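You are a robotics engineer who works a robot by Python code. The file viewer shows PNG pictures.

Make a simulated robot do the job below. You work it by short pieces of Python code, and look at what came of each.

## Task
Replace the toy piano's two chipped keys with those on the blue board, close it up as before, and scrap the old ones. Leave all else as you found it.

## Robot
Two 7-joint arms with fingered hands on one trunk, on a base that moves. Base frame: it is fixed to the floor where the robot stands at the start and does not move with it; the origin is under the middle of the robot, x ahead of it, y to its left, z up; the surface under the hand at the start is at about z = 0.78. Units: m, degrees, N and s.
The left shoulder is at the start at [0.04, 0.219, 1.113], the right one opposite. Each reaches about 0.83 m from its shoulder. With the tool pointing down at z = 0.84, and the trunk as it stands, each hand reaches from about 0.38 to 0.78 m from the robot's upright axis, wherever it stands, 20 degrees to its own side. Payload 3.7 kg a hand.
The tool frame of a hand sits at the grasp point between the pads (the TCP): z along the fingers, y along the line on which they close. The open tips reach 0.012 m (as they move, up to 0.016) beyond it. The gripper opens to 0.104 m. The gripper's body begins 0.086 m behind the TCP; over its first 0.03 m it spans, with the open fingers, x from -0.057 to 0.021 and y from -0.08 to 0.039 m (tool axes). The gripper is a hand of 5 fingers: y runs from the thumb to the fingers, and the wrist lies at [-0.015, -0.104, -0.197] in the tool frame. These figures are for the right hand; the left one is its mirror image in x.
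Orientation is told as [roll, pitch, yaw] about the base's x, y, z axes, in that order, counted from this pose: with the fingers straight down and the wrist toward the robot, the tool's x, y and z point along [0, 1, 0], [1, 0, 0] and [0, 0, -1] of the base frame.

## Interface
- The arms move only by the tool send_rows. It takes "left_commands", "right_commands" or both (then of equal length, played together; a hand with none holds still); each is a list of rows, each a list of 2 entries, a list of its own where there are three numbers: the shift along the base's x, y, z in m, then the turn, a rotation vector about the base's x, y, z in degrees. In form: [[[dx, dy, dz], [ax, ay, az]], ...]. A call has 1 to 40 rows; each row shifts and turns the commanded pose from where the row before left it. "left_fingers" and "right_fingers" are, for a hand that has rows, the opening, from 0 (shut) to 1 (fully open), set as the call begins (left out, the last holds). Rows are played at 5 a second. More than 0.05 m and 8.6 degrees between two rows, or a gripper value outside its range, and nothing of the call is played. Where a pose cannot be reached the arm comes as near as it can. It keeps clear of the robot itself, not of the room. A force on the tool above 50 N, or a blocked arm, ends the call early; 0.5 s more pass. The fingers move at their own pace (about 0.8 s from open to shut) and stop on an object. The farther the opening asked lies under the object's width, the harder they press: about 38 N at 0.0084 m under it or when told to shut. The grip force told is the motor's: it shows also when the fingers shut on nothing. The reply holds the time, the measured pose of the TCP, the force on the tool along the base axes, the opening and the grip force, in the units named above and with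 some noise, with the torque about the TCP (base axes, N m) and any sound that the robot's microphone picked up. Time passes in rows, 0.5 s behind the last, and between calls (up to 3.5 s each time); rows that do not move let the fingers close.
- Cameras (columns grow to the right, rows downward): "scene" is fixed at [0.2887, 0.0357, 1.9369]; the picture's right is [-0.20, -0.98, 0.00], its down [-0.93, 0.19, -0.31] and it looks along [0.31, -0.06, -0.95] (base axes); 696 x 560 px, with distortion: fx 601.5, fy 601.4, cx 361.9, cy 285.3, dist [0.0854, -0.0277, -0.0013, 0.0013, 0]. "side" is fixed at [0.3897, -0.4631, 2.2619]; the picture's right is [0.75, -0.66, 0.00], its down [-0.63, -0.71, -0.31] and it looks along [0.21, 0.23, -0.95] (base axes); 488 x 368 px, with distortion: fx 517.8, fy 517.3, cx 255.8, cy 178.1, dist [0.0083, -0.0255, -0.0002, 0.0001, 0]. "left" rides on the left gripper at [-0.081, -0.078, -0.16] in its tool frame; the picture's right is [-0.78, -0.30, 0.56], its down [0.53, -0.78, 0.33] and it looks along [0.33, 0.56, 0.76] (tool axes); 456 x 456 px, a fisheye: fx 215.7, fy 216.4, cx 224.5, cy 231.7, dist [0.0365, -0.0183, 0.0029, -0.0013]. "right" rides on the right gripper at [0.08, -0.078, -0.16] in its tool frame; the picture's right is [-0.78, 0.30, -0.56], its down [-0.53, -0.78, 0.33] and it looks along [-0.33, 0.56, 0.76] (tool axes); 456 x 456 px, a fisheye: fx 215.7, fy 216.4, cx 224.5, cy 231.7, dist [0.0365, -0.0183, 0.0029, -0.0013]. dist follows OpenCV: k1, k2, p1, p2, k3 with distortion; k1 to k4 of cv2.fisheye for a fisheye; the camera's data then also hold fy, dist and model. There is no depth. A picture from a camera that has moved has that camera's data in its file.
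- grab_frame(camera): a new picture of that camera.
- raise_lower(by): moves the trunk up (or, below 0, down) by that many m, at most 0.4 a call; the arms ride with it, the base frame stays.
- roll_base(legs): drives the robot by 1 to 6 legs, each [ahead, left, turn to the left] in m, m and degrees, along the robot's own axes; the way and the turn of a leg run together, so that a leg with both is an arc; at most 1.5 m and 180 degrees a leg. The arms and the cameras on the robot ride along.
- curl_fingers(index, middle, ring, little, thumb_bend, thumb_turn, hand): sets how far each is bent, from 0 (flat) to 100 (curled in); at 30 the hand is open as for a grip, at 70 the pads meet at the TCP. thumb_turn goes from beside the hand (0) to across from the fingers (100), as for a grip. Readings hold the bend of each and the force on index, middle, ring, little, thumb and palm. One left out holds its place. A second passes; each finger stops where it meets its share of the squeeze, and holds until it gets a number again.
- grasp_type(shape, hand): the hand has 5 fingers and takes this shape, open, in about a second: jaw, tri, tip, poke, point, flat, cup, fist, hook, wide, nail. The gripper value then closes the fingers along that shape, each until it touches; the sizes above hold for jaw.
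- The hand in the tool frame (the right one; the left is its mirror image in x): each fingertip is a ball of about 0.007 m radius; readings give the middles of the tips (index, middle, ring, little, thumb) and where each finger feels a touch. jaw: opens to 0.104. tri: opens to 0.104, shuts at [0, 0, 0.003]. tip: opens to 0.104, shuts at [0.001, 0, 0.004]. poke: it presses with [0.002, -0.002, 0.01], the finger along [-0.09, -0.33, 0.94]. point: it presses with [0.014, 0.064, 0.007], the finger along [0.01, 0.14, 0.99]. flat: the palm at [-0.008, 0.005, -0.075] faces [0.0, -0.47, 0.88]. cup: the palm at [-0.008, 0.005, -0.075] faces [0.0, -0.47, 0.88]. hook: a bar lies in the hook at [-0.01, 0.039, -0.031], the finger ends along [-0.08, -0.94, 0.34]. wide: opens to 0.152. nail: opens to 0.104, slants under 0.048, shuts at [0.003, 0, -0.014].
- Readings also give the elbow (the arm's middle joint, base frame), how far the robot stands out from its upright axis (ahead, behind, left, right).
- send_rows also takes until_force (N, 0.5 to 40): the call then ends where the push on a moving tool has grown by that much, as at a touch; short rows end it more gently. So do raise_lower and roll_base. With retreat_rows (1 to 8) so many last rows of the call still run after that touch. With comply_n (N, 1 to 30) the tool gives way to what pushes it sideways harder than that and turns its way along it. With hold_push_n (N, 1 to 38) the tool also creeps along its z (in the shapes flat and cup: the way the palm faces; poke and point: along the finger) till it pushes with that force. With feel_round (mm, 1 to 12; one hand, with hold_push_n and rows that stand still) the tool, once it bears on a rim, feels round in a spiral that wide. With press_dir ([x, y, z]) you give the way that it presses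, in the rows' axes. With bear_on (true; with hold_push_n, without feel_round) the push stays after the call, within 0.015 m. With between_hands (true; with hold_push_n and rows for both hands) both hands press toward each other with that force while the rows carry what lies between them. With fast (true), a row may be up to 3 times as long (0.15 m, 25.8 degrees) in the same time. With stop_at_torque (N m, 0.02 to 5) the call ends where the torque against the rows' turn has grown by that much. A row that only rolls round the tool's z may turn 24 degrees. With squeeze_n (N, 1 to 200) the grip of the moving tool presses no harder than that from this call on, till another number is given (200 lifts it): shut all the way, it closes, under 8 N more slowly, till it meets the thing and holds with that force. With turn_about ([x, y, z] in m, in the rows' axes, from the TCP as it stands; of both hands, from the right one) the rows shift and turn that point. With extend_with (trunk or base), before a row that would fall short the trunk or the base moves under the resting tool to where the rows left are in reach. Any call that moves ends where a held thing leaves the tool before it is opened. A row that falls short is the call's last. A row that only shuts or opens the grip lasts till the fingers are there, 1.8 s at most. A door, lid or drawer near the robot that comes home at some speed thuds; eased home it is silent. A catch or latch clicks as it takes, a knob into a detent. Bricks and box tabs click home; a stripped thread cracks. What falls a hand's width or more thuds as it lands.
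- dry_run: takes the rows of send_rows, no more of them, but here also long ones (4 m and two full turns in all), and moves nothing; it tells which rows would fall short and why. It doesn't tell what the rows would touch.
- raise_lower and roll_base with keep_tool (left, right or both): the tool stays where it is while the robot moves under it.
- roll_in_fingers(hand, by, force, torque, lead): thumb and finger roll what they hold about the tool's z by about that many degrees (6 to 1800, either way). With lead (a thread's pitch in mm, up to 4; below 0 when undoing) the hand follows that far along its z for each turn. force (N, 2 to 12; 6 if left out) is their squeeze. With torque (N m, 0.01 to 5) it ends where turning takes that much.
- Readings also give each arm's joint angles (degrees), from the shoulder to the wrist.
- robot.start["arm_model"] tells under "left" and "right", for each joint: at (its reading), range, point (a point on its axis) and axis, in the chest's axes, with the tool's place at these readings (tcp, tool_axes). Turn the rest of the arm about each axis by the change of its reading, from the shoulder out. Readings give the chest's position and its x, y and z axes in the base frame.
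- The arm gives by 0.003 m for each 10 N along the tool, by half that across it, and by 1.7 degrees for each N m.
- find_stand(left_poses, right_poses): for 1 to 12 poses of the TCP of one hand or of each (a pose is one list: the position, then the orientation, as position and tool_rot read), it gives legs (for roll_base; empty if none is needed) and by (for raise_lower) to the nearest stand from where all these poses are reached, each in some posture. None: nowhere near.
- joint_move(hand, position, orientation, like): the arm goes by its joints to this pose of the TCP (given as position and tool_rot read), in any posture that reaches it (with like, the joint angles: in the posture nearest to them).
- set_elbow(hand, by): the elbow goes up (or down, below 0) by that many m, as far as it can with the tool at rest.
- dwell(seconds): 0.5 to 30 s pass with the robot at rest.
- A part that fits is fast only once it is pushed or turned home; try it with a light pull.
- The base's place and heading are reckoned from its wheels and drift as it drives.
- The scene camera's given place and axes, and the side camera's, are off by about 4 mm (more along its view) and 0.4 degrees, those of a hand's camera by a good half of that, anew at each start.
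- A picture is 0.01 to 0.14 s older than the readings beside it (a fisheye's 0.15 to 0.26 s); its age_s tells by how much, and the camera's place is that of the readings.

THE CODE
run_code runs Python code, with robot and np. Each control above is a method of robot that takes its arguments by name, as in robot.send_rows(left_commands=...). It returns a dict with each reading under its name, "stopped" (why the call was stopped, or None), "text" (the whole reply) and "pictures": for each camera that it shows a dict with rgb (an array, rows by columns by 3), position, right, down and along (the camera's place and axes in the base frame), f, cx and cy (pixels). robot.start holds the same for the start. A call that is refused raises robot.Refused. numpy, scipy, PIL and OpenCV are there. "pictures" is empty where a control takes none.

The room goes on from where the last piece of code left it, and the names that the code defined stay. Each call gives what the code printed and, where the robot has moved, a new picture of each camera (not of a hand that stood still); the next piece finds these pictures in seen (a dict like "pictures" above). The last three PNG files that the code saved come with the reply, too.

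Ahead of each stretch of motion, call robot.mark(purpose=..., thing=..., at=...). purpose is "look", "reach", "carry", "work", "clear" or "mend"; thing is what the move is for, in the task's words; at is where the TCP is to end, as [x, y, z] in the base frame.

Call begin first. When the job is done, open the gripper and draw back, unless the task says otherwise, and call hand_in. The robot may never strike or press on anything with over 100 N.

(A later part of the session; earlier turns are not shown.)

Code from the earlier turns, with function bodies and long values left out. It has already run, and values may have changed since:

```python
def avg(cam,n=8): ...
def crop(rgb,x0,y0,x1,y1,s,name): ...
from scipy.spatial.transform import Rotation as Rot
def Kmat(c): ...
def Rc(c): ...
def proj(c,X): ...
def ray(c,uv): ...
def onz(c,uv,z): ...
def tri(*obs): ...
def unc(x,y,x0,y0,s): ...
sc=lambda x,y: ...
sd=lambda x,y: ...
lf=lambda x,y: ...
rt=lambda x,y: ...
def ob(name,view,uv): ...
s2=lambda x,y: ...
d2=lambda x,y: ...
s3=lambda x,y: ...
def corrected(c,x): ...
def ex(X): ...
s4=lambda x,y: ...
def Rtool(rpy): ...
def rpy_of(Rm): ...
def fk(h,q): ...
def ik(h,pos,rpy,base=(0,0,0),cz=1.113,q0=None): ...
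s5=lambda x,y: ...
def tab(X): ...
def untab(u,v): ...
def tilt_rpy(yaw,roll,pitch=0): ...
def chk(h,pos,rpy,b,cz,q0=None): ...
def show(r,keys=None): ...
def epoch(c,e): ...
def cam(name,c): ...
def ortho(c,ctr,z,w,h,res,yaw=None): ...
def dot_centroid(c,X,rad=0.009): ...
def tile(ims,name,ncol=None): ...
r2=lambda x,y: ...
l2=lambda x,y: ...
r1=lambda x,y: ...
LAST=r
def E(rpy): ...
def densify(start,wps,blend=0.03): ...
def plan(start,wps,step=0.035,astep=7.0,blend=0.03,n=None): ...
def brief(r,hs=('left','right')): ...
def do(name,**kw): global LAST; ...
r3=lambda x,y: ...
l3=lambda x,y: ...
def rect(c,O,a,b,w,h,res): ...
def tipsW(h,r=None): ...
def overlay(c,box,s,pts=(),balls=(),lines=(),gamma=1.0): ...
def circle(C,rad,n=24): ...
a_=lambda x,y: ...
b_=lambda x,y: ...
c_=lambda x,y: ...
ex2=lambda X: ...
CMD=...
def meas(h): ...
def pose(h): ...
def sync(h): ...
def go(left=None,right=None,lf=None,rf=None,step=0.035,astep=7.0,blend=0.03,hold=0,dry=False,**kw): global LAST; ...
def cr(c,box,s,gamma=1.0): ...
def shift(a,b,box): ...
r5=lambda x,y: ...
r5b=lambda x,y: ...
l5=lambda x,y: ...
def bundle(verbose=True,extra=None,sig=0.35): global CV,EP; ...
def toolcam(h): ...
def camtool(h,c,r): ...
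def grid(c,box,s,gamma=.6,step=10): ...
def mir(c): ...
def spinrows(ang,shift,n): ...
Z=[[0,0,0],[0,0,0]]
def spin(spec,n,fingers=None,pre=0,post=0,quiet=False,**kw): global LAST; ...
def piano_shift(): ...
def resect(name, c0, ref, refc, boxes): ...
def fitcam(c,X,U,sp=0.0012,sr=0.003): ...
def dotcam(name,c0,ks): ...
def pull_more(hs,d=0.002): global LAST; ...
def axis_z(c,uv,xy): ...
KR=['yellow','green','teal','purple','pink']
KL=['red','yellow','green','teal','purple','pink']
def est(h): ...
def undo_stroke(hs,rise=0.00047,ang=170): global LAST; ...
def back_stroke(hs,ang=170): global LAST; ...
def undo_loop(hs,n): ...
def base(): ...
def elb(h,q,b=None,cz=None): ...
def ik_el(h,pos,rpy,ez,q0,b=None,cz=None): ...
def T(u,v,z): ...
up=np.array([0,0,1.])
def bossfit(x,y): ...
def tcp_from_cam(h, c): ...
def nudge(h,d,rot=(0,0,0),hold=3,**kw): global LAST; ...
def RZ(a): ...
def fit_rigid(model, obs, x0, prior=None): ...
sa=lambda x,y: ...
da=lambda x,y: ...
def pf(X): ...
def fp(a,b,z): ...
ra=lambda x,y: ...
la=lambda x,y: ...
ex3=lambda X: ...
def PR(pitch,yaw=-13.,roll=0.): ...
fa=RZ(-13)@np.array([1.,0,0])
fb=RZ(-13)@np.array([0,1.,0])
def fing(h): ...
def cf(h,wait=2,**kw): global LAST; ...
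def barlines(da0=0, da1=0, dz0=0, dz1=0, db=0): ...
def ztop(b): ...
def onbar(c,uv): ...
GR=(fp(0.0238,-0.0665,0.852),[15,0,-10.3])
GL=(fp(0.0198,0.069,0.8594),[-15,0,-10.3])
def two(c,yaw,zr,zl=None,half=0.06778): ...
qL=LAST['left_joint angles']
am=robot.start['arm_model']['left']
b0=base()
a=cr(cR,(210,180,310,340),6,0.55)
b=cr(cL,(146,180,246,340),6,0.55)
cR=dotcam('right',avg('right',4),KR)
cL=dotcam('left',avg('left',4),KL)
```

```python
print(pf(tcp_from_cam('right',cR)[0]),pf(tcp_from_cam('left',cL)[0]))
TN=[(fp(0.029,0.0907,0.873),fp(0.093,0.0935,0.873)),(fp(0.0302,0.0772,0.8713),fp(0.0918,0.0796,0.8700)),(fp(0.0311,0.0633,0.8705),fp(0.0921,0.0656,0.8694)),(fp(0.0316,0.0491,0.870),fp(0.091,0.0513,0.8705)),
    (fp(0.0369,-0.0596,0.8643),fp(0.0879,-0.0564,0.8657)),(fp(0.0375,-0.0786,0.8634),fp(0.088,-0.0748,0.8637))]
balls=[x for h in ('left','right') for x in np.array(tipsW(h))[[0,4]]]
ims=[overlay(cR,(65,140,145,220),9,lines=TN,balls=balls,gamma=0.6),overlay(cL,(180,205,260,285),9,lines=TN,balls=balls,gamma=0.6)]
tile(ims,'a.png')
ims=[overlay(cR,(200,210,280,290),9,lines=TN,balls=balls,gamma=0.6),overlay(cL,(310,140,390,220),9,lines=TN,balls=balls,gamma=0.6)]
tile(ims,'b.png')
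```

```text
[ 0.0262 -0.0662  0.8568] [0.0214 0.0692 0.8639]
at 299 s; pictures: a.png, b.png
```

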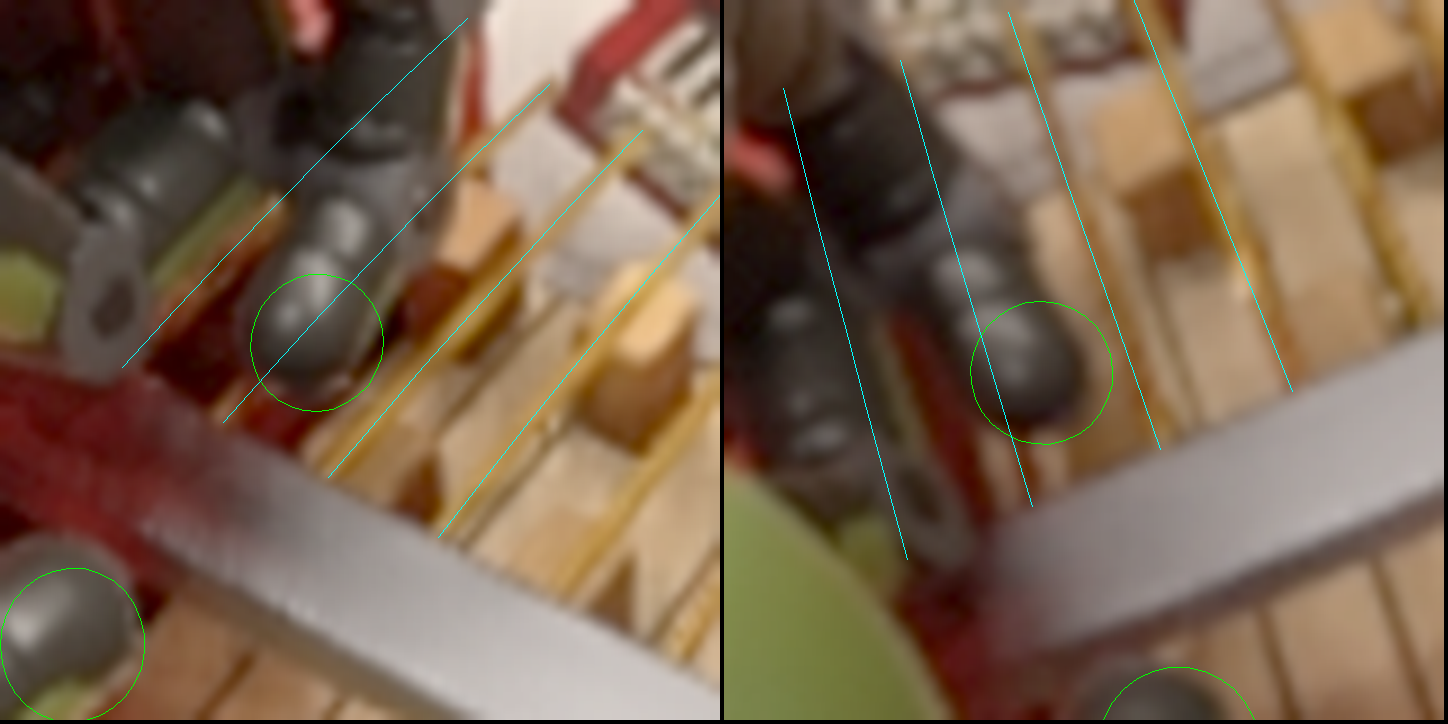

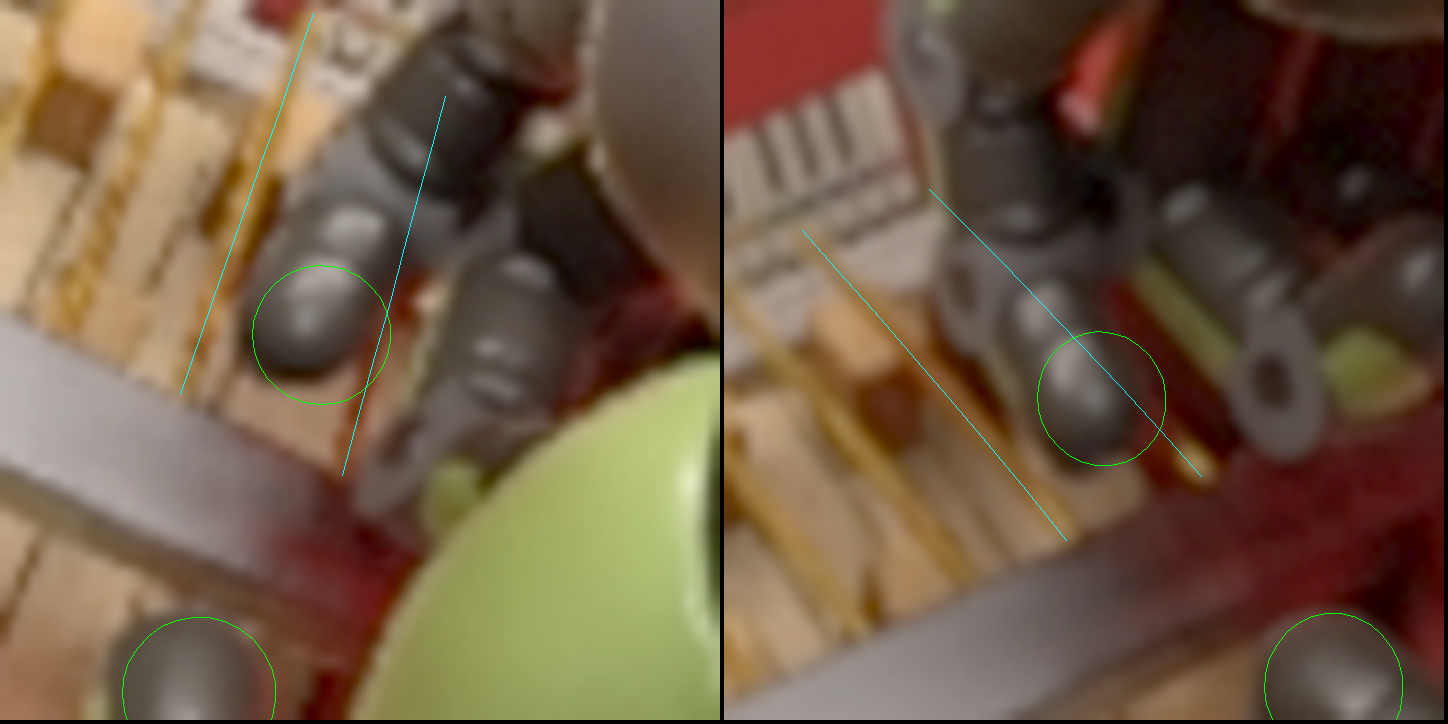

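```python
print(pf(CMD['left'][0]),pf(CMD['right'][0]))
l0=CMD['left'][0]-fb*0.0019-fa*0.0005; r0=CMD['right'][0].copy()
r=go(left=[(l0+up*0.0005,GL[1]),(l0-up*0.0047,GL[1])],right=[(r0,GR[1]),(r0-up*0.0052,GR[1])],step=0.002,blend=0.0,until_force=3.5)
for h in ('left','right'):
    print(h,[np.round(pf(x),4).tolist() for x in np.array(tipsW(h))[[0,4]]], LAST[h+'_contact_force'], LAST[h+'_finger forces'])
cR=dotcam('right',avg('right',4),KR); cL=dotcam('left',avg('left',4),KL)
print(pf(tcp_from_cam('right',cR)[0]),pf(tcp_from_cam('left',cL)[0]))
tile([overlay(cR,(50,135,150,235),7,lines=TN,gamma=0.6),overlay(cL,(175,205,275,305),7,lines=TN,gamma=0.6),overlay(cR,(190,210,290,310),7,lines=TN,gamma=0.6),overlay(cL,(310,135,410,235),7,lines=TN,gamma=0.6)],'a.png',2)
```

```text
[0.0198 0.069  0.8641] [ 0.0238 -0.0665  0.8579]
t 300.2 stopped: None
  left [0.6758, -0.0047, 0.8596] [-14.8, -0.2, -10.4] F [0.2, -0.7, 1.0] T [0.02, -0.08, 0.02] gap 0.0273 grip 0.1 ff [3.4, 0.0, 0.0, 0.0, 0.0, 0.0]
    q [77.2, 24.3, -85.9, 97.2, 49.9, -61.0, 71.6] elbow(tab) [0.377 0.438 1.05 ] chest z 1.1131
  right [0.6505, -0.1364, 0.8515] [15.1, 0.5, -10.6] F [0.3, -0.4, 0.3] T [-0.03, -0.02, -0.04] gap 0.0262 grip 0.0 ff [0.0, 0.0, 0.0, 0.0, 0.0, 0.0]
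    q [39.4, 40.6, -41.6, 118.7, 31.8, -86.6, 68.8] elbow(tab) [ 0.455 -0.314  0.932] chest z 1.1131
  >> left_touch: [[0.0018, 0.021, -0.0129], -, -, -, -]
  >> left joints allow a turn about the tool's z of: [120.0, -130.0]
  >> right joints allow a turn about the tool's z of: [100.0, -230.0]
    left meas-cmd mm [-0.2 -0.3  0.2] [ 0.2 -0.2 -0.1]
    right meas-cmd mm [ 0.2 -0.8 -1.2] [ 0.1  0.5 -0.3]
left [[0.0395, 0.0698, 0.8736], [-0.002, 0.0666, 0.8752]] [0.2, -0.7, 1.0] [3.4, 0.0, 0.0, 0.0, 0.0, 0.0]
right [[0.0439, -0.0685, 0.8656], [0.0038, -0.07, 0.8658]] [0.3, -0.4, 0.3] [0.0, 0.0, 0.0, 0.0, 0.0, 0.0]
[ 0.026  -0.0657  0.853 ] [0.0207 0.0669 0.8597]
at 300 s; pictures: scene, right, left, side, a.png
```

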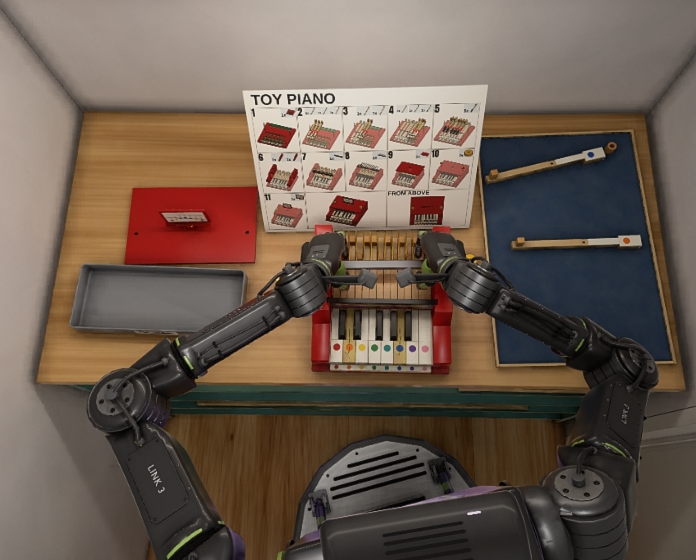

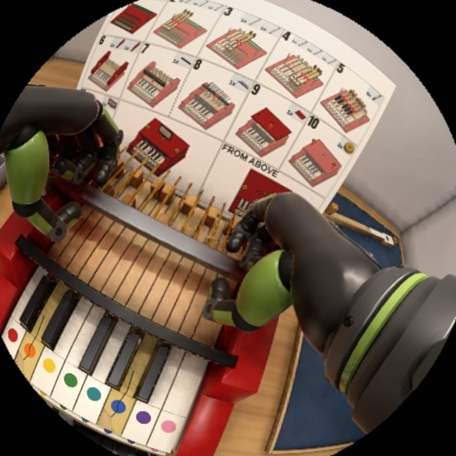

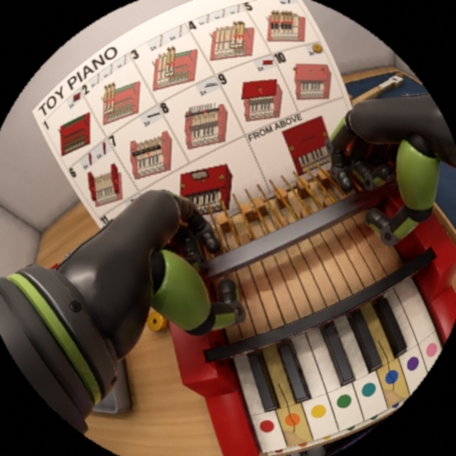

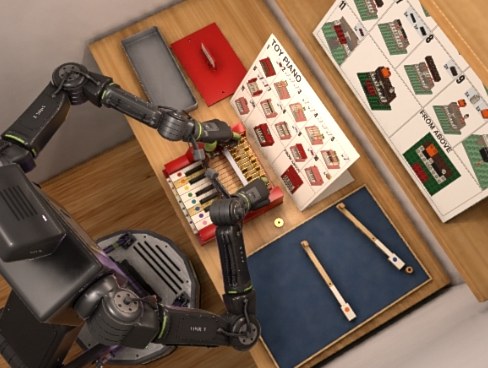

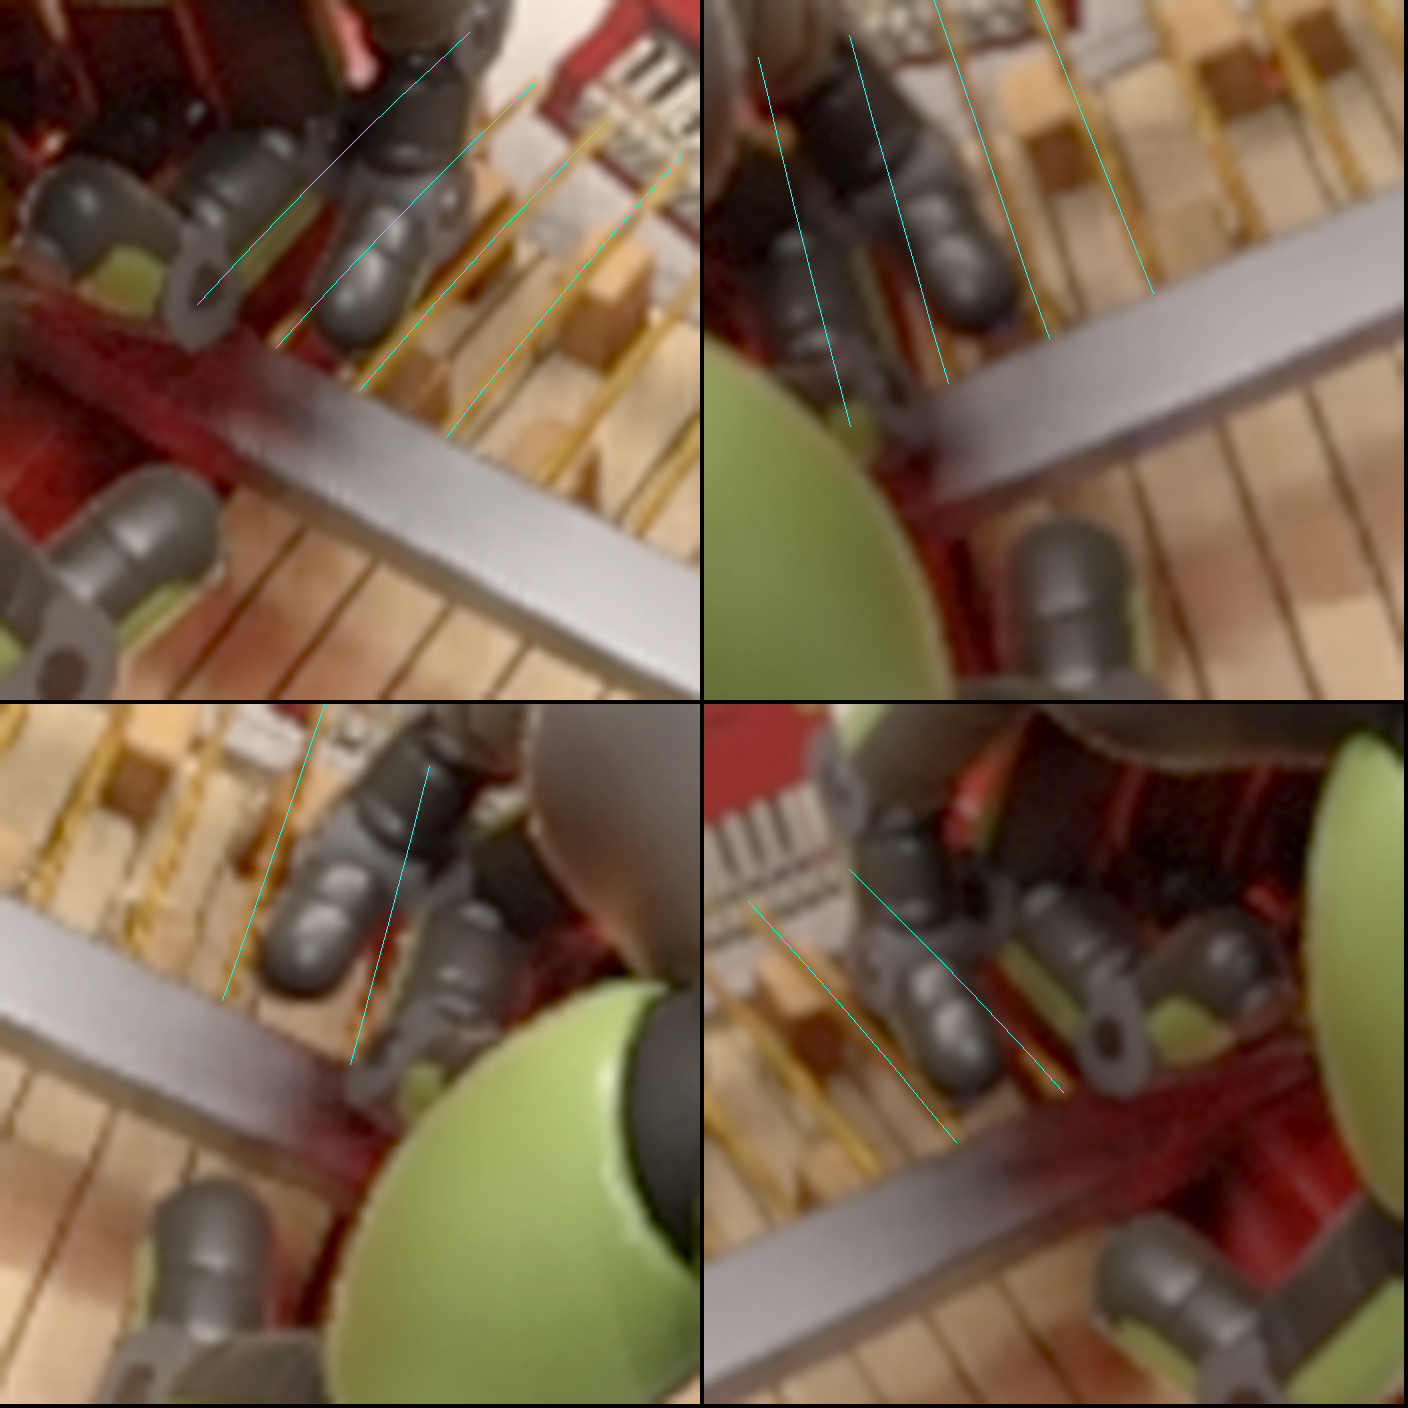

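```python
robot.mark(purpose='reach',thing='tine bar',at=CMD['right'][0].tolist())
r=go(left=[(CMD['left'][0]+up*0.0004,GL[1])],right=[(CMD['right'][0]+up*0.0001,GR[1])],lf=0,rf=0,hold=5,squeeze_n=12)
for h in ('left','right'):
    print(h,[np.round(pf(x),4).tolist() for x in np.array(tipsW(h))[[0,4]]], LAST[h+'_contact_force'], LAST[h+'_finger forces'])
cR=dotcam('right',avg('right',4),KR); cL=dotcam('left',avg('left',4),KL)
print(pf(tcp_from_cam('right',cR)[0]),pf(tcp_from_cam('left',cL)[0]))
tile([overlay(cR,(50,135,150,235),7,lines=TN,gamma=0.6),overlay(cL,(175,205,275,305),7,lines=TN,gamma=0.6),overlay(cR,(190,210,290,310),7,lines=TN,gamma=0.6),overlay(cL,(310,135,410,235),7,lines=TN,gamma=0.6)],'a.png',2)
```

```text
t 303.0 stopped: None
  left [0.676, -0.0014, 0.8606] [-14.9, -0.3, -10.2] F [0.2, 3.5, 5.0] T [-0.02, 0.01, 0.06] gap 0.0114 grip 12.4 ff [14.5, 0.1, 0.0, 0.0, 12.3, 0.0]
    q [77.4, 24.5, -85.8, 97.3, 50.0, -61.2, 71.7] elbow(tab) [0.376 0.438 1.05 ] chest z 1.1131
  right [0.6521, -0.136, 0.8514] [15.1, 0.5, -10.7] F [0.9, -2.3, -0.7] T [0.05, -0.01, -0.05] gap 0.0108 grip 12.3 ff [11.7, 0.0, 0.1, 0.1, 9.1, 0.0]
    q [39.4, 40.6, -41.6, 118.5, 31.7, -86.5, 68.8] elbow(tab) [ 0.455 -0.314  0.932] chest z 1.1131
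  >> left_mean force: [0.08, 2.65, 4.42]
  >> left_touch: [[-0.0047, 0.008, -0.0094], -, -, -, [-0.0011, -0.0097, -0.0116]]
  >> right_mean force: [1.16, -2.66, 0.06]
  >> right_touch: [[0.0053, 0.0083, -0.012], -, -, -, [0.0027, -0.0075, -0.0132]]
  >> left joints allow a turn about the tool's z of: [120.0, -130.0]
  >> right joints allow a turn about the tool's z of: [100.0, -230.0]
    left meas-cmd mm [-0.   3.   0.8] [ 0.1 -0.3  0.1]
    right meas-cmd mm [ 1.8 -0.4 -1.4] [ 0.1  0.5 -0.4]
left [[0.03, 0.0697, 0.8761], [0.0033, 0.0701, 0.8758]] [0.2, 3.5, 5.0] [14.5, 0.1, 0.0, 0.0, 12.3, 0.0]
right [[0.0384, -0.0658, 0.8662], [0.0113, -0.0687, 0.8661]] [0.9, -2.3, -0.7] [11.7, 0.0, 0.1, 0.1, 9.1, 0.0]
[ 0.0262 -0.0659  0.8517] [0.0206 0.0692 0.8602]
at 303 s; pictures: scene, right, left, side, a.png
```

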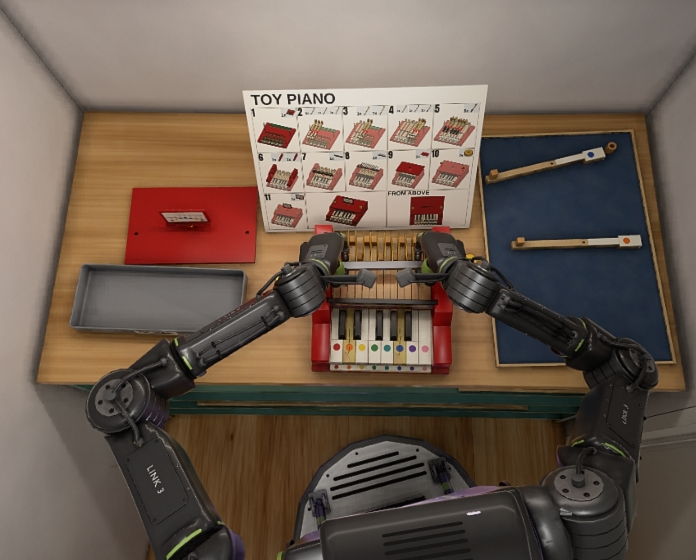

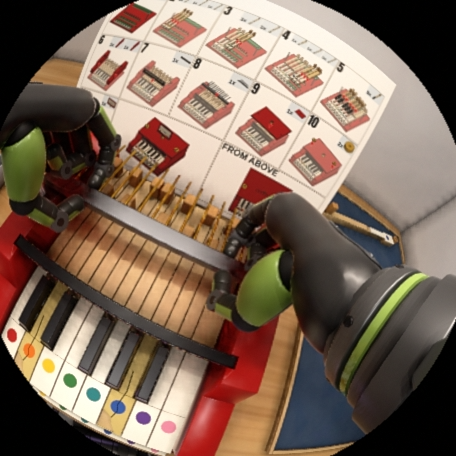

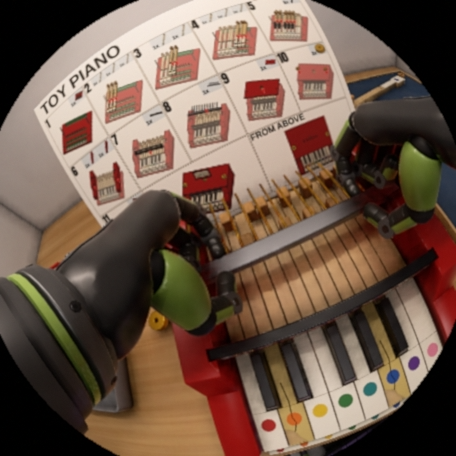

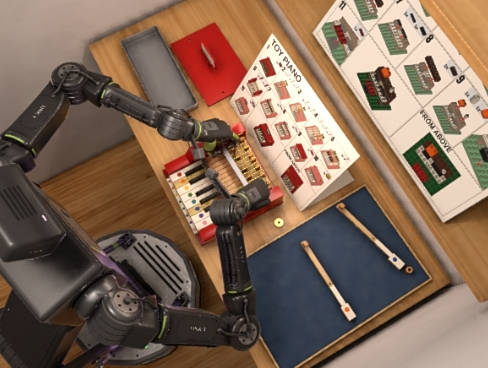

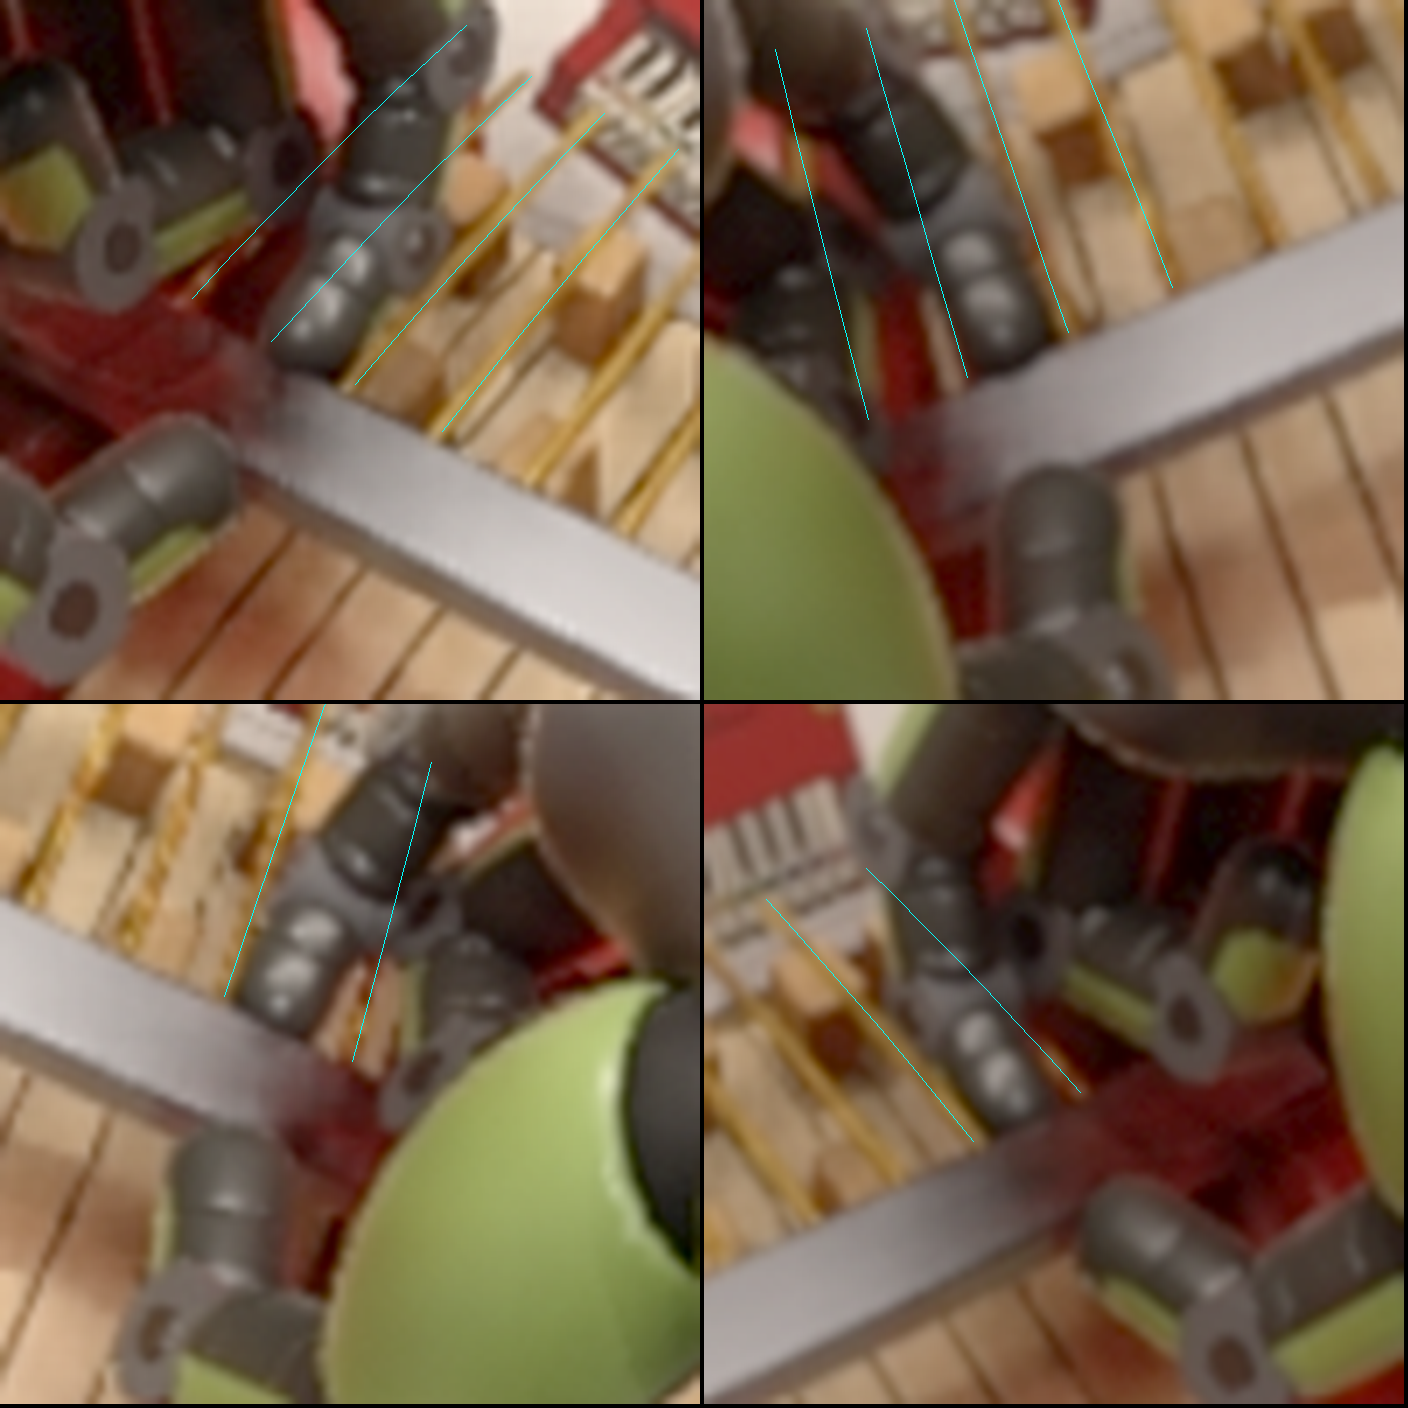

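```python
robot.mark(purpose='carry',thing='tine bar',at=T(0.575,-0.35,0.785).tolist())
r=go(left=[(CMD['left'][0]+fb*0.0012+up*0.002,GL[1]),(CMD['left'][0]+fb*0.0012+up*0.006,GL[1])],right=[(CMD['right'][0]-fb*0.0012+fa*0.0003+up*0.001,GR[1]),(CMD['right'][0]-fb*0.0012+fa*0.0003+up*0.006,GR[1])],step=0.002,blend=0,hold=3)
cR=dotcam('right',avg('right',4),KR); cL=dotcam('left',avg('left',4),KL)
print(pf(tcp_from_cam('right',cR)[0]),pf(tcp_from_cam('left',cL)[0]))
tile([overlay(cR,(50,135,150,235),7,gamma=0.6),overlay(cL,(175,205,275,305),7,gamma=0.6),overlay(cR,(190,210,290,310),7,gamma=0.6),overlay(cL,(310,135,410,235),7,gamma=0.6)],'a.png',2)
```

```text
t 304.7 stopped: None
  left [0.6779, -0.0022, 0.8643] [-14.9, -0.3, -10.3] F [0.5, 0.1, -0.8] T [0.03, 0.01, 0.07] gap 0.0106 grip 12.4 ff [11.4, 0.0, 0.0, 0.0, 9.4, 0.0]
    q [77.7, 24.5, -85.5, 97.4, 50.6, -61.5, 71.3] elbow(tab) [0.377 0.437 1.055] chest z 1.1131
  right [0.6515, -0.1381, 0.8571] [15.1, 0.5, -10.6] F [-0.3, 0.2, -0.8] T [0.0, 0.03, 0.0] gap 0.0109 grip 5.7 ff [5.6, 0.0, 0.0, 0.0, 5.1, 0.0]
    q [40.0, 40.7, -41.2, 118.9, 32.4, -87.2, 68.6] elbow(tab) [ 0.458 -0.314  0.933] chest z 1.1131
  >> left_mean force: [0.05, -0.21, -1.73]
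  >> left_touch: [[-0.005, 0.0084, -0.011], -, -, -, [-0.0019, -0.0088, -0.0108]]
  >> right_mean force: [-0.37, 0.2, -1.48]
  >> right_touch: [[0.0032, 0.0077, -0.0134], -, -, -, [0.0028, -0.009, -0.0152]]
  >> left joints allow a turn about the tool's z of: [130.0, -130.0]
  >> right joints allow a turn about the tool's z of: [100.0, -230.0]
    left meas-cmd mm [ 1.6  1.  -1.5] [ 0.1 -0.3  0. ]
    right meas-cmd mm [ 1.1 -1.3 -1.7] [ 0.1  0.5 -0.3]
[ 0.0264 -0.0667  0.8575] [0.0211 0.0689 0.8641]
at 305 s; pictures: scene, right, left, side, a.png
```

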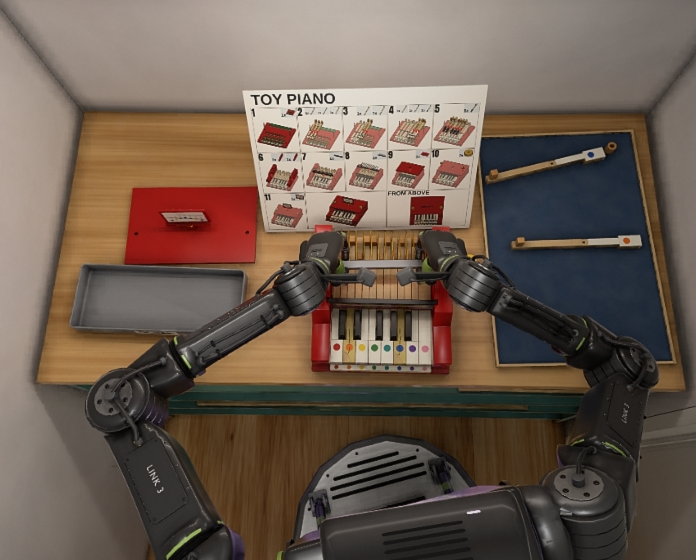

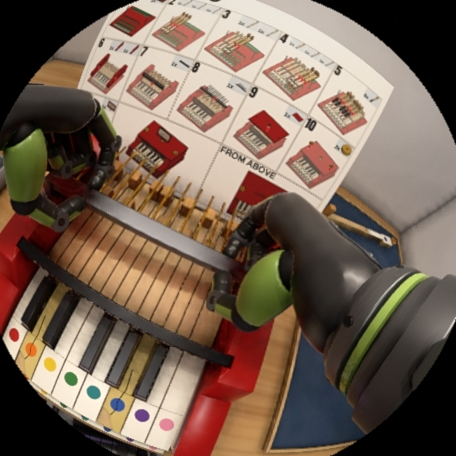

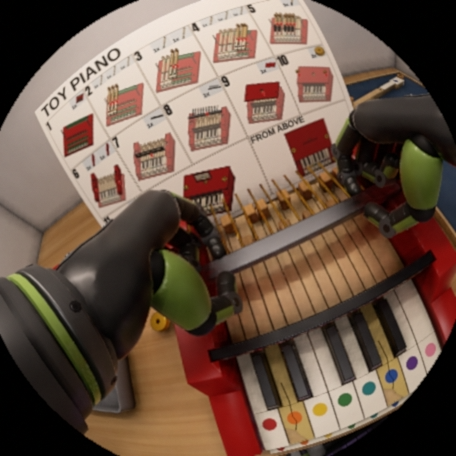

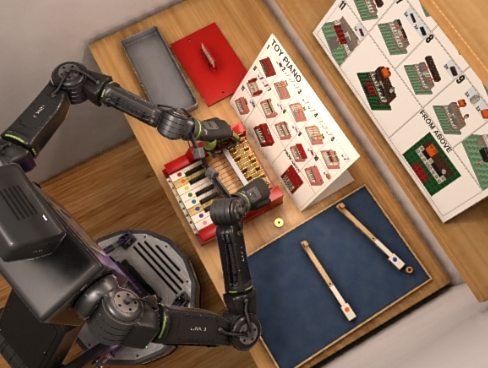

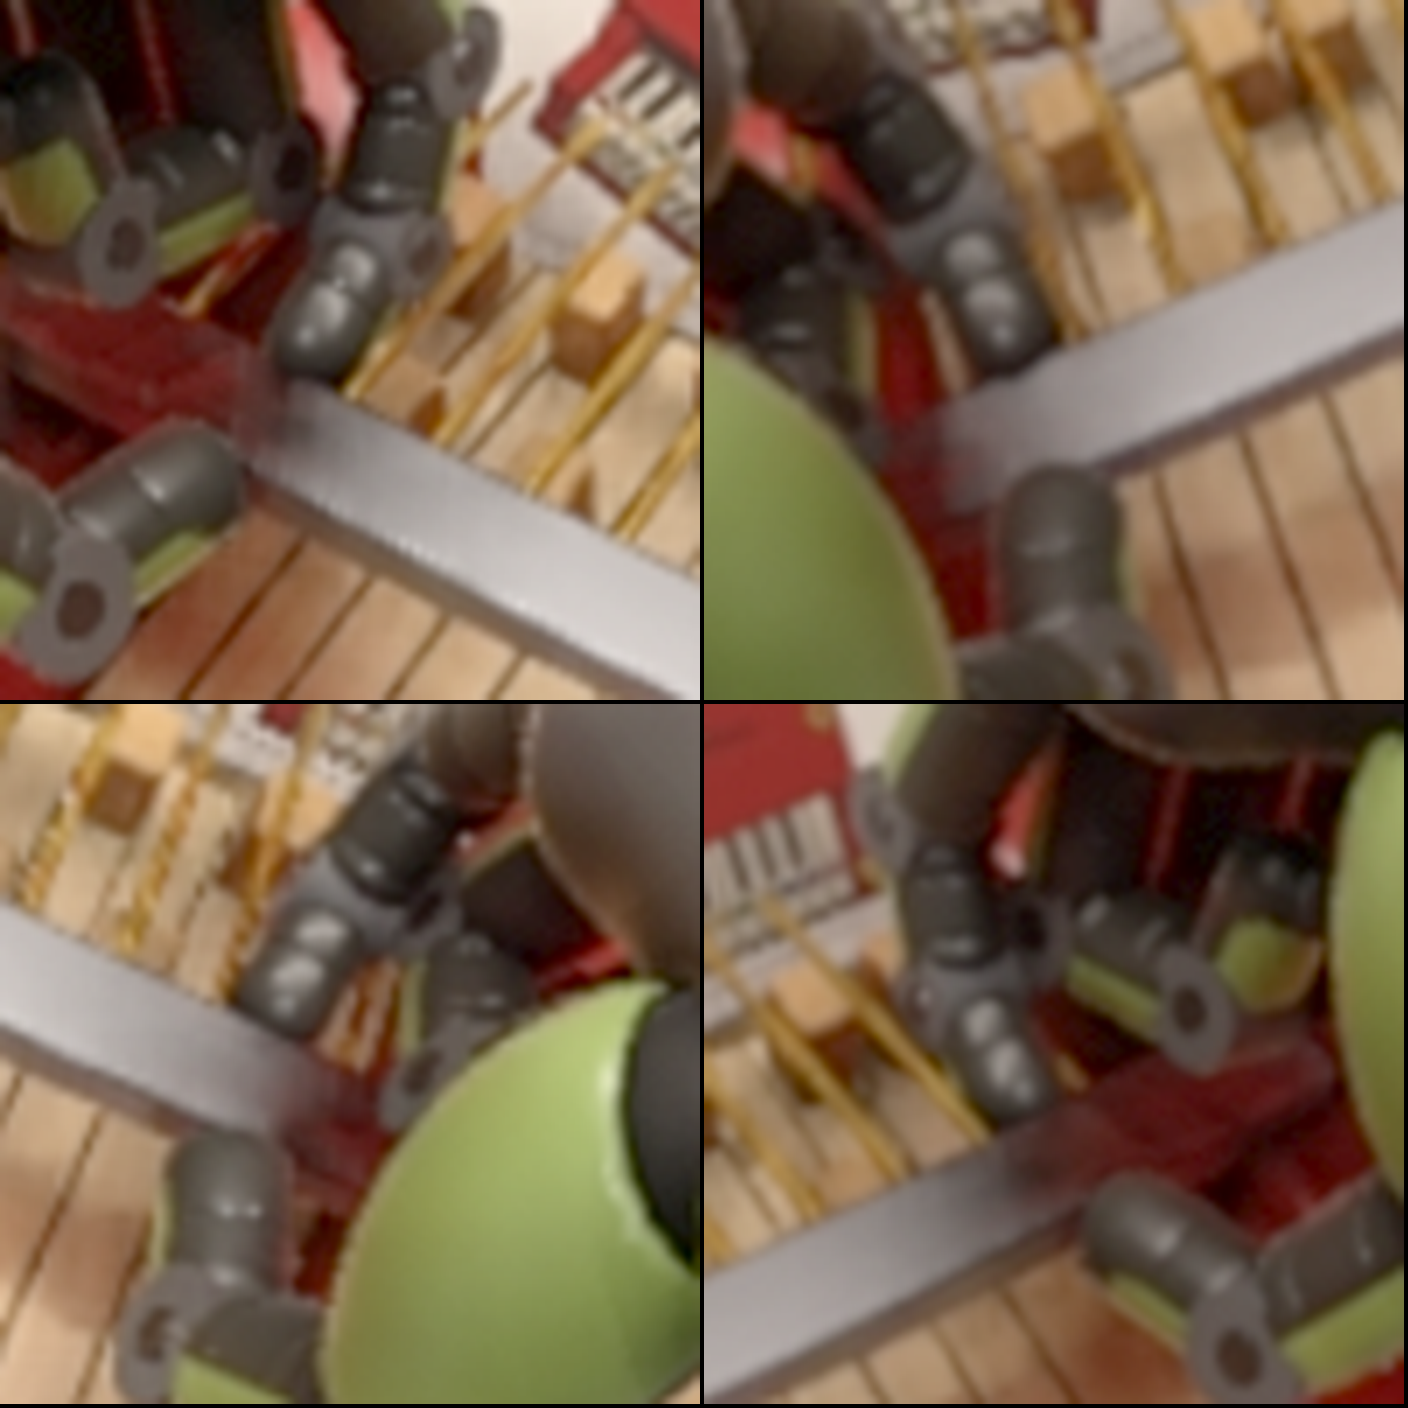

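```python
def Rm(rpy): return Rot.from_euler('xyz',rpy,degrees=True)
def rigid(path,hands=('left','right'),c0=None,hold=0,dry=False,fing=None,**kw):
    """path: list of (centre position, Rot relative to now) one per row"""
    if c0 is None: c0=np.mean([CMD[h][0] for h in hands],0)
    rows={};P={}
    for h in hands:
        p,R=CMD[h][0].copy(),Rm(CMD[h][1]); p0,R0=p.copy(),R
        rows[h]=[];P[h]=[]
        for c,Q in path:
            pn=np.array(c)+Q.apply(p0-c0); Rn=Q*R0
            rows[h].append([list(map(float,pn-p)),list(map(float,(Rn*R.inv()).as_rotvec(degrees=True)))]); p,R=pn,Rn
            P[h].append((pn,Rn.as_euler('xyz',degrees=True)))
        rows[h]+=[Z]*hold
    a={h+'_commands':rows[h] for h in hands}
    if dry:
        r=robot.dry_run(**a); print(r['text']); return r
    if fing is not None:
        for h in hands: a[h+'_fingers']=fing
    global LAST
    r=robot.send_rows(**a,**kw); LAST=r
    brief(r,list(hands)) if brief.__code__.co_argcount>1 else brief(r)
    for h in hands:
        if r['stopped'] is None: CMD[h]=[P[h][-1][0],P[h][-1][1]]
        else:
            m=meas(h)[0]; k=int(np.argmin([np.linalg.norm(x[0]-m) for x in P[h]])); CMD[h]=[P[h][k][0],P[h][k][1]]
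    return r
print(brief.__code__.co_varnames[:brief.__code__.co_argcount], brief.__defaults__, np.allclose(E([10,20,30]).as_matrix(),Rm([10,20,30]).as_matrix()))
def ease(n):
    t=np.arange(1,n+1)/n; return t*t*(3-2*t)
c0=(CMD['left'][0]+CMD['right'][0])/2
axa=Rm([0,0,-10.3]).apply([1,0,0])
path=[(c0+up*0.047*s, Rot.from_rotvec(axa*np.radians(-2.7)*min(1,s*2))) for s in ease(9)]
r=rigid(path,hold=2)
print(CMD)
```

```text
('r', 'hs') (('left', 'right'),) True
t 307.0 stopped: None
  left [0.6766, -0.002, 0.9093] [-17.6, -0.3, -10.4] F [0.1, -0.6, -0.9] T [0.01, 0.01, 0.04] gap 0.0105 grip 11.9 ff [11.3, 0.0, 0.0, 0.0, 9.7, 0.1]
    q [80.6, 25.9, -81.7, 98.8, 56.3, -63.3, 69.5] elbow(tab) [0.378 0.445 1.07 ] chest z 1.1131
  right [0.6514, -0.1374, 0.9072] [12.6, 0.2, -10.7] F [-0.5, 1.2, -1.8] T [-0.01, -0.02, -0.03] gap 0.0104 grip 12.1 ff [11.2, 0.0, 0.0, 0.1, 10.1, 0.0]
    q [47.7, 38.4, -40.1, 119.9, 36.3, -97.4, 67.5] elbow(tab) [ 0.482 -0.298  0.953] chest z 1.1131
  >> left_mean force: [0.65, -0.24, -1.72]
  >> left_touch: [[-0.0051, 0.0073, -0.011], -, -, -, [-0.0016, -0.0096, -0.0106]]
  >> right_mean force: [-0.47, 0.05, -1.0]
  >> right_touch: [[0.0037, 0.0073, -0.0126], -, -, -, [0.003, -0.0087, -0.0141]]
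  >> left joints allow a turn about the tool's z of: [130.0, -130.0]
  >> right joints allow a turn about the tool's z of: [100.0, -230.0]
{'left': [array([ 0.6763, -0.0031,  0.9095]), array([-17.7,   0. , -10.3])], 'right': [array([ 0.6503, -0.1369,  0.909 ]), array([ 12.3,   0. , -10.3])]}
at 307 s; pictures: scene, right, left, side
```

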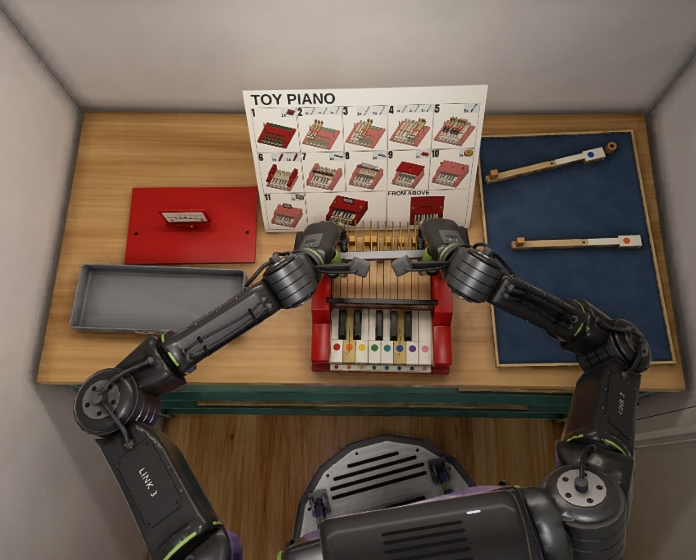

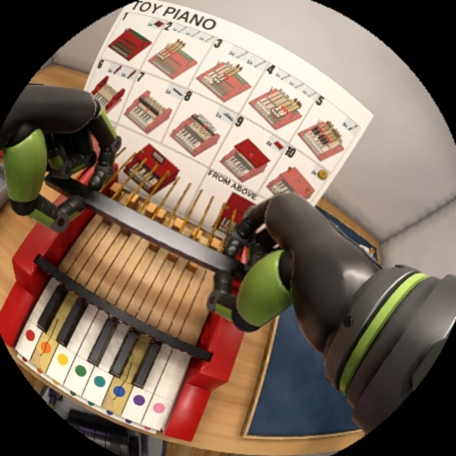

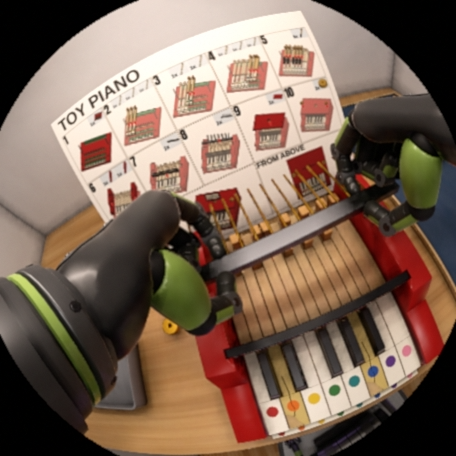

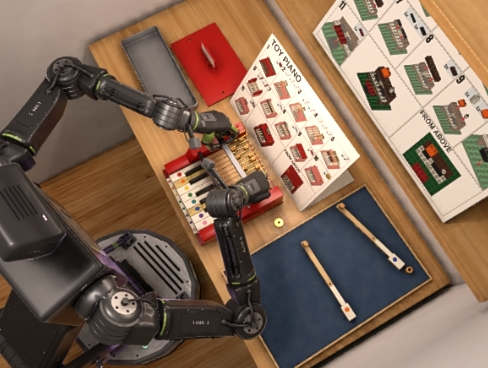

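```python
qR=LAST['right_joint angles']; qL=LAST['left_joint angles']
b0=base(); 
def rotz_about(p,c,a):
    return np.array([c[0],c[1],0])+Rm([0,0,a]).apply(np.array(p)-[c[0],c[1],0])
for da in (-13,-18):
    b1=(b0[0],b0[1],b0[2]+da)
    pl=rotz_about(CMD['left'][0],b0,da); pr=rotz_about(CMD['right'][0],b0,da); c=(pl+pr)/2; yaw=-10.3+da
    tgt=T(0.59,-0.28,0.909); q=qR; q2=qL
    print('da',da,tab(c),yaw)
    for s,z in [(0,0.909),(0.25,0.909),(0.5,0.909),(0.75,0.909),(1,0.88),(1,0.78)]:
        cc=c+(tgt-c)*s; cc[2]=z
        e=ik_el('right',cc+pr-c,[12.3,0,yaw],0.95,q,b1,1.113); q=e[1]
        e2=ik_el('left',cc+pl-c,[-17.7,0,yaw],1.05,q2,b1,1.113); q2=e2[1]
        el=e[2]; dist=np.hypot(max(0,0.395-el[0]),el[1]+0.5)
        print('  ',s,e[0],e[1],el,'corner',round(dist,3),'| L',e2[0],e2[1],e2[2])
```

```text
da -13 [ 0.6595 -0.0436  0.9093] -23.3
   0 0.0 [ 47.  38. -40. 120.  36. -98.  67.] [ 0.402 -0.363  0.95 ] corner 0.137 | L 0.0 [ 77.  25. -77.  98.  55. -66.  67.] [0.461 0.378 1.05 ]
   0.25 0.0 [ 39.  47. -29. 124.  41. -94.  62.] [ 0.358 -0.404  0.95 ] corner 0.103 | L 0.0 [ 77.  16. -78.  96.  51. -70.  74.] [0.477 0.333 1.05 ]
   0.5 0.0 [ 27.  53. -14. 126.  47. -91.  54.] [ 0.309 -0.434  0.95 ] corner 0.108 | L 0.0 [ 78.   7. -80.  92.  47. -72.  79.] [0.487 0.281 1.05 ]
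   0.75 0.0 [ 12.  57.   4. 125.  53. -87.  45.] [ 0.261 -0.451  0.95 ] corner 0.143 | L 0.0 [ 78.  -3. -80.  86.  45. -74.  82.] [0.487 0.225 1.05 ]
   1 0.0 [ -6.  58.  20. 121.  57. -78.  34.] [ 0.206 -0.459  0.95 ] corner 0.193 | L 0.0 [ 78. -13. -86.  76.  43. -70.  86.] [0.477 0.17  1.05 ]
   1 0.0 [-16.  58.  10. 115.  49. -58.  36.] [ 0.18  -0.459  0.95 ] corner 0.219 | L 0.0 [  79.  -16. -107.   69.   45.  -53.   99.] [0.473 0.157 1.05 ]
da -18 [ 0.6511 -0.0882  0.9093] -28.3
   0 0.0 [ 47.  38. -40. 120.  36. -98.  67.] [ 0.366 -0.384  0.95 ] corner 0.12 | L 0.0 [ 77.  25. -77.  98.  55. -66.  67.] [0.49 0.35 1.05]
   0.25 0.0 [ 41.  45. -31. 123.  40. -95.  62.] [ 0.33  -0.415  0.95 ] corner 0.107 | L 0.0 [ 77.  17. -78.  96.  51. -69.  72.] [0.501 0.31  1.05 ]
   0.5 0.0 [ 32.  51. -20. 124.  44. -92.  56.] [ 0.29  -0.437  0.95 ] corner 0.122 | L 0.0 [ 78.  10. -79.  92.  49. -71.  76.] [0.507 0.267 1.05 ]
   0.75 0.0 [ 22.  55.  -7. 124.  49. -88.  49.] [ 0.251 -0.452  0.95 ] corner 0.152 | L 0.0 [ 78.   1. -80.  87.  47. -72.  79.] [0.506 0.221 1.05 ]
   1 0.0 [  7.  58.   5. 121.  52. -80.  41.] [ 0.202 -0.461  0.95 ] corner 0.197 | L 0.0 [ 78.  -7. -86.  79.  45. -68.  83.] [0.499 0.177 1.05 ]
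   1 0.0 [ -2.  59.  -6. 115.  43. -60.  45.] [ 0.176 -0.462  0.95 ] corner 0.222 | L 0.0 [  79.   -9. -106.   73.   45.  -51.   96.] [0.496 0.164 1.05 ]
at 307 s; pictures: none, as the robot has not moved
```

```python
b0=base()
r=do('roll_base',legs=[[0,0,-18]])
b1=base(); print(b0,b1)
for h in ('left','right'):
    p=CMD[h][0]-[b0[0],b0[1],0]; p=Rm([0,0,b1[2]-b0[2]]).apply(p)+[b1[0],b1[1],0]
    CMD[h]=[p,CMD[h][1]+[0,0,b1[2]-b0[2]]]
    print(h,CMD[h],meas(h))
```

```text
t 308.7 stopped: None
  left [0.6499, -0.1677, 0.9086] [-17.6, -0.1, -28.6] F [-2.0, -0.6, -1.1] T [-0.02, -0.01, -0.04] gap 0.0097 grip 12.0 ff [12.4, 0.1, 0.0, 0.0, 11.9, 0.1]
    q [80.6, 25.8, -81.7, 98.8, 56.3, -63.2, 69.5] elbow(tab) [0.493 0.352 1.068] chest z 1.1131
  right [0.5856, -0.2872, 0.9067] [12.5, 0.3, -28.8] F [0.7, 1.3, -1.6] T [0.01, 0.01, -0.04] gap 0.0099 grip 11.7 ff [12.2, 0.0, 0.0, 0.1, 9.9, 0.1]
    q [47.8, 38.4, -40.1, 119.9, 36.3, -97.4, 67.5] elbow(tab) [ 0.364 -0.385  0.952] chest z 1.1131
  >> left_touch: [[-0.0014, 0.007, -0.0105], -, -, -, [-0.0009, -0.0093, -0.0097]]
  >> right_touch: [[0.0037, 0.0079, -0.0116], -, -, -, [0.0027, -0.009, -0.0141]]
(0.1478, -0.0016, 2.9) (0.1478, -0.0048, -15.2)
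left [array([ 0.6497, -0.1704,  0.9095]), array([-17.7,   0. , -28.4])] (array([ 0.6499, -0.1677,  0.9086]), array([-17.6,  -0.1, -28.6]))
right [array([ 0.5834, -0.2895,  0.909 ]), array([ 12.3,   0. , -28.4])] (array([ 0.5856, -0.2872,  0.9067]), array([ 12.5,   0.3, -28.8]))
at 309 s; pictures: scene, right, left, side
```

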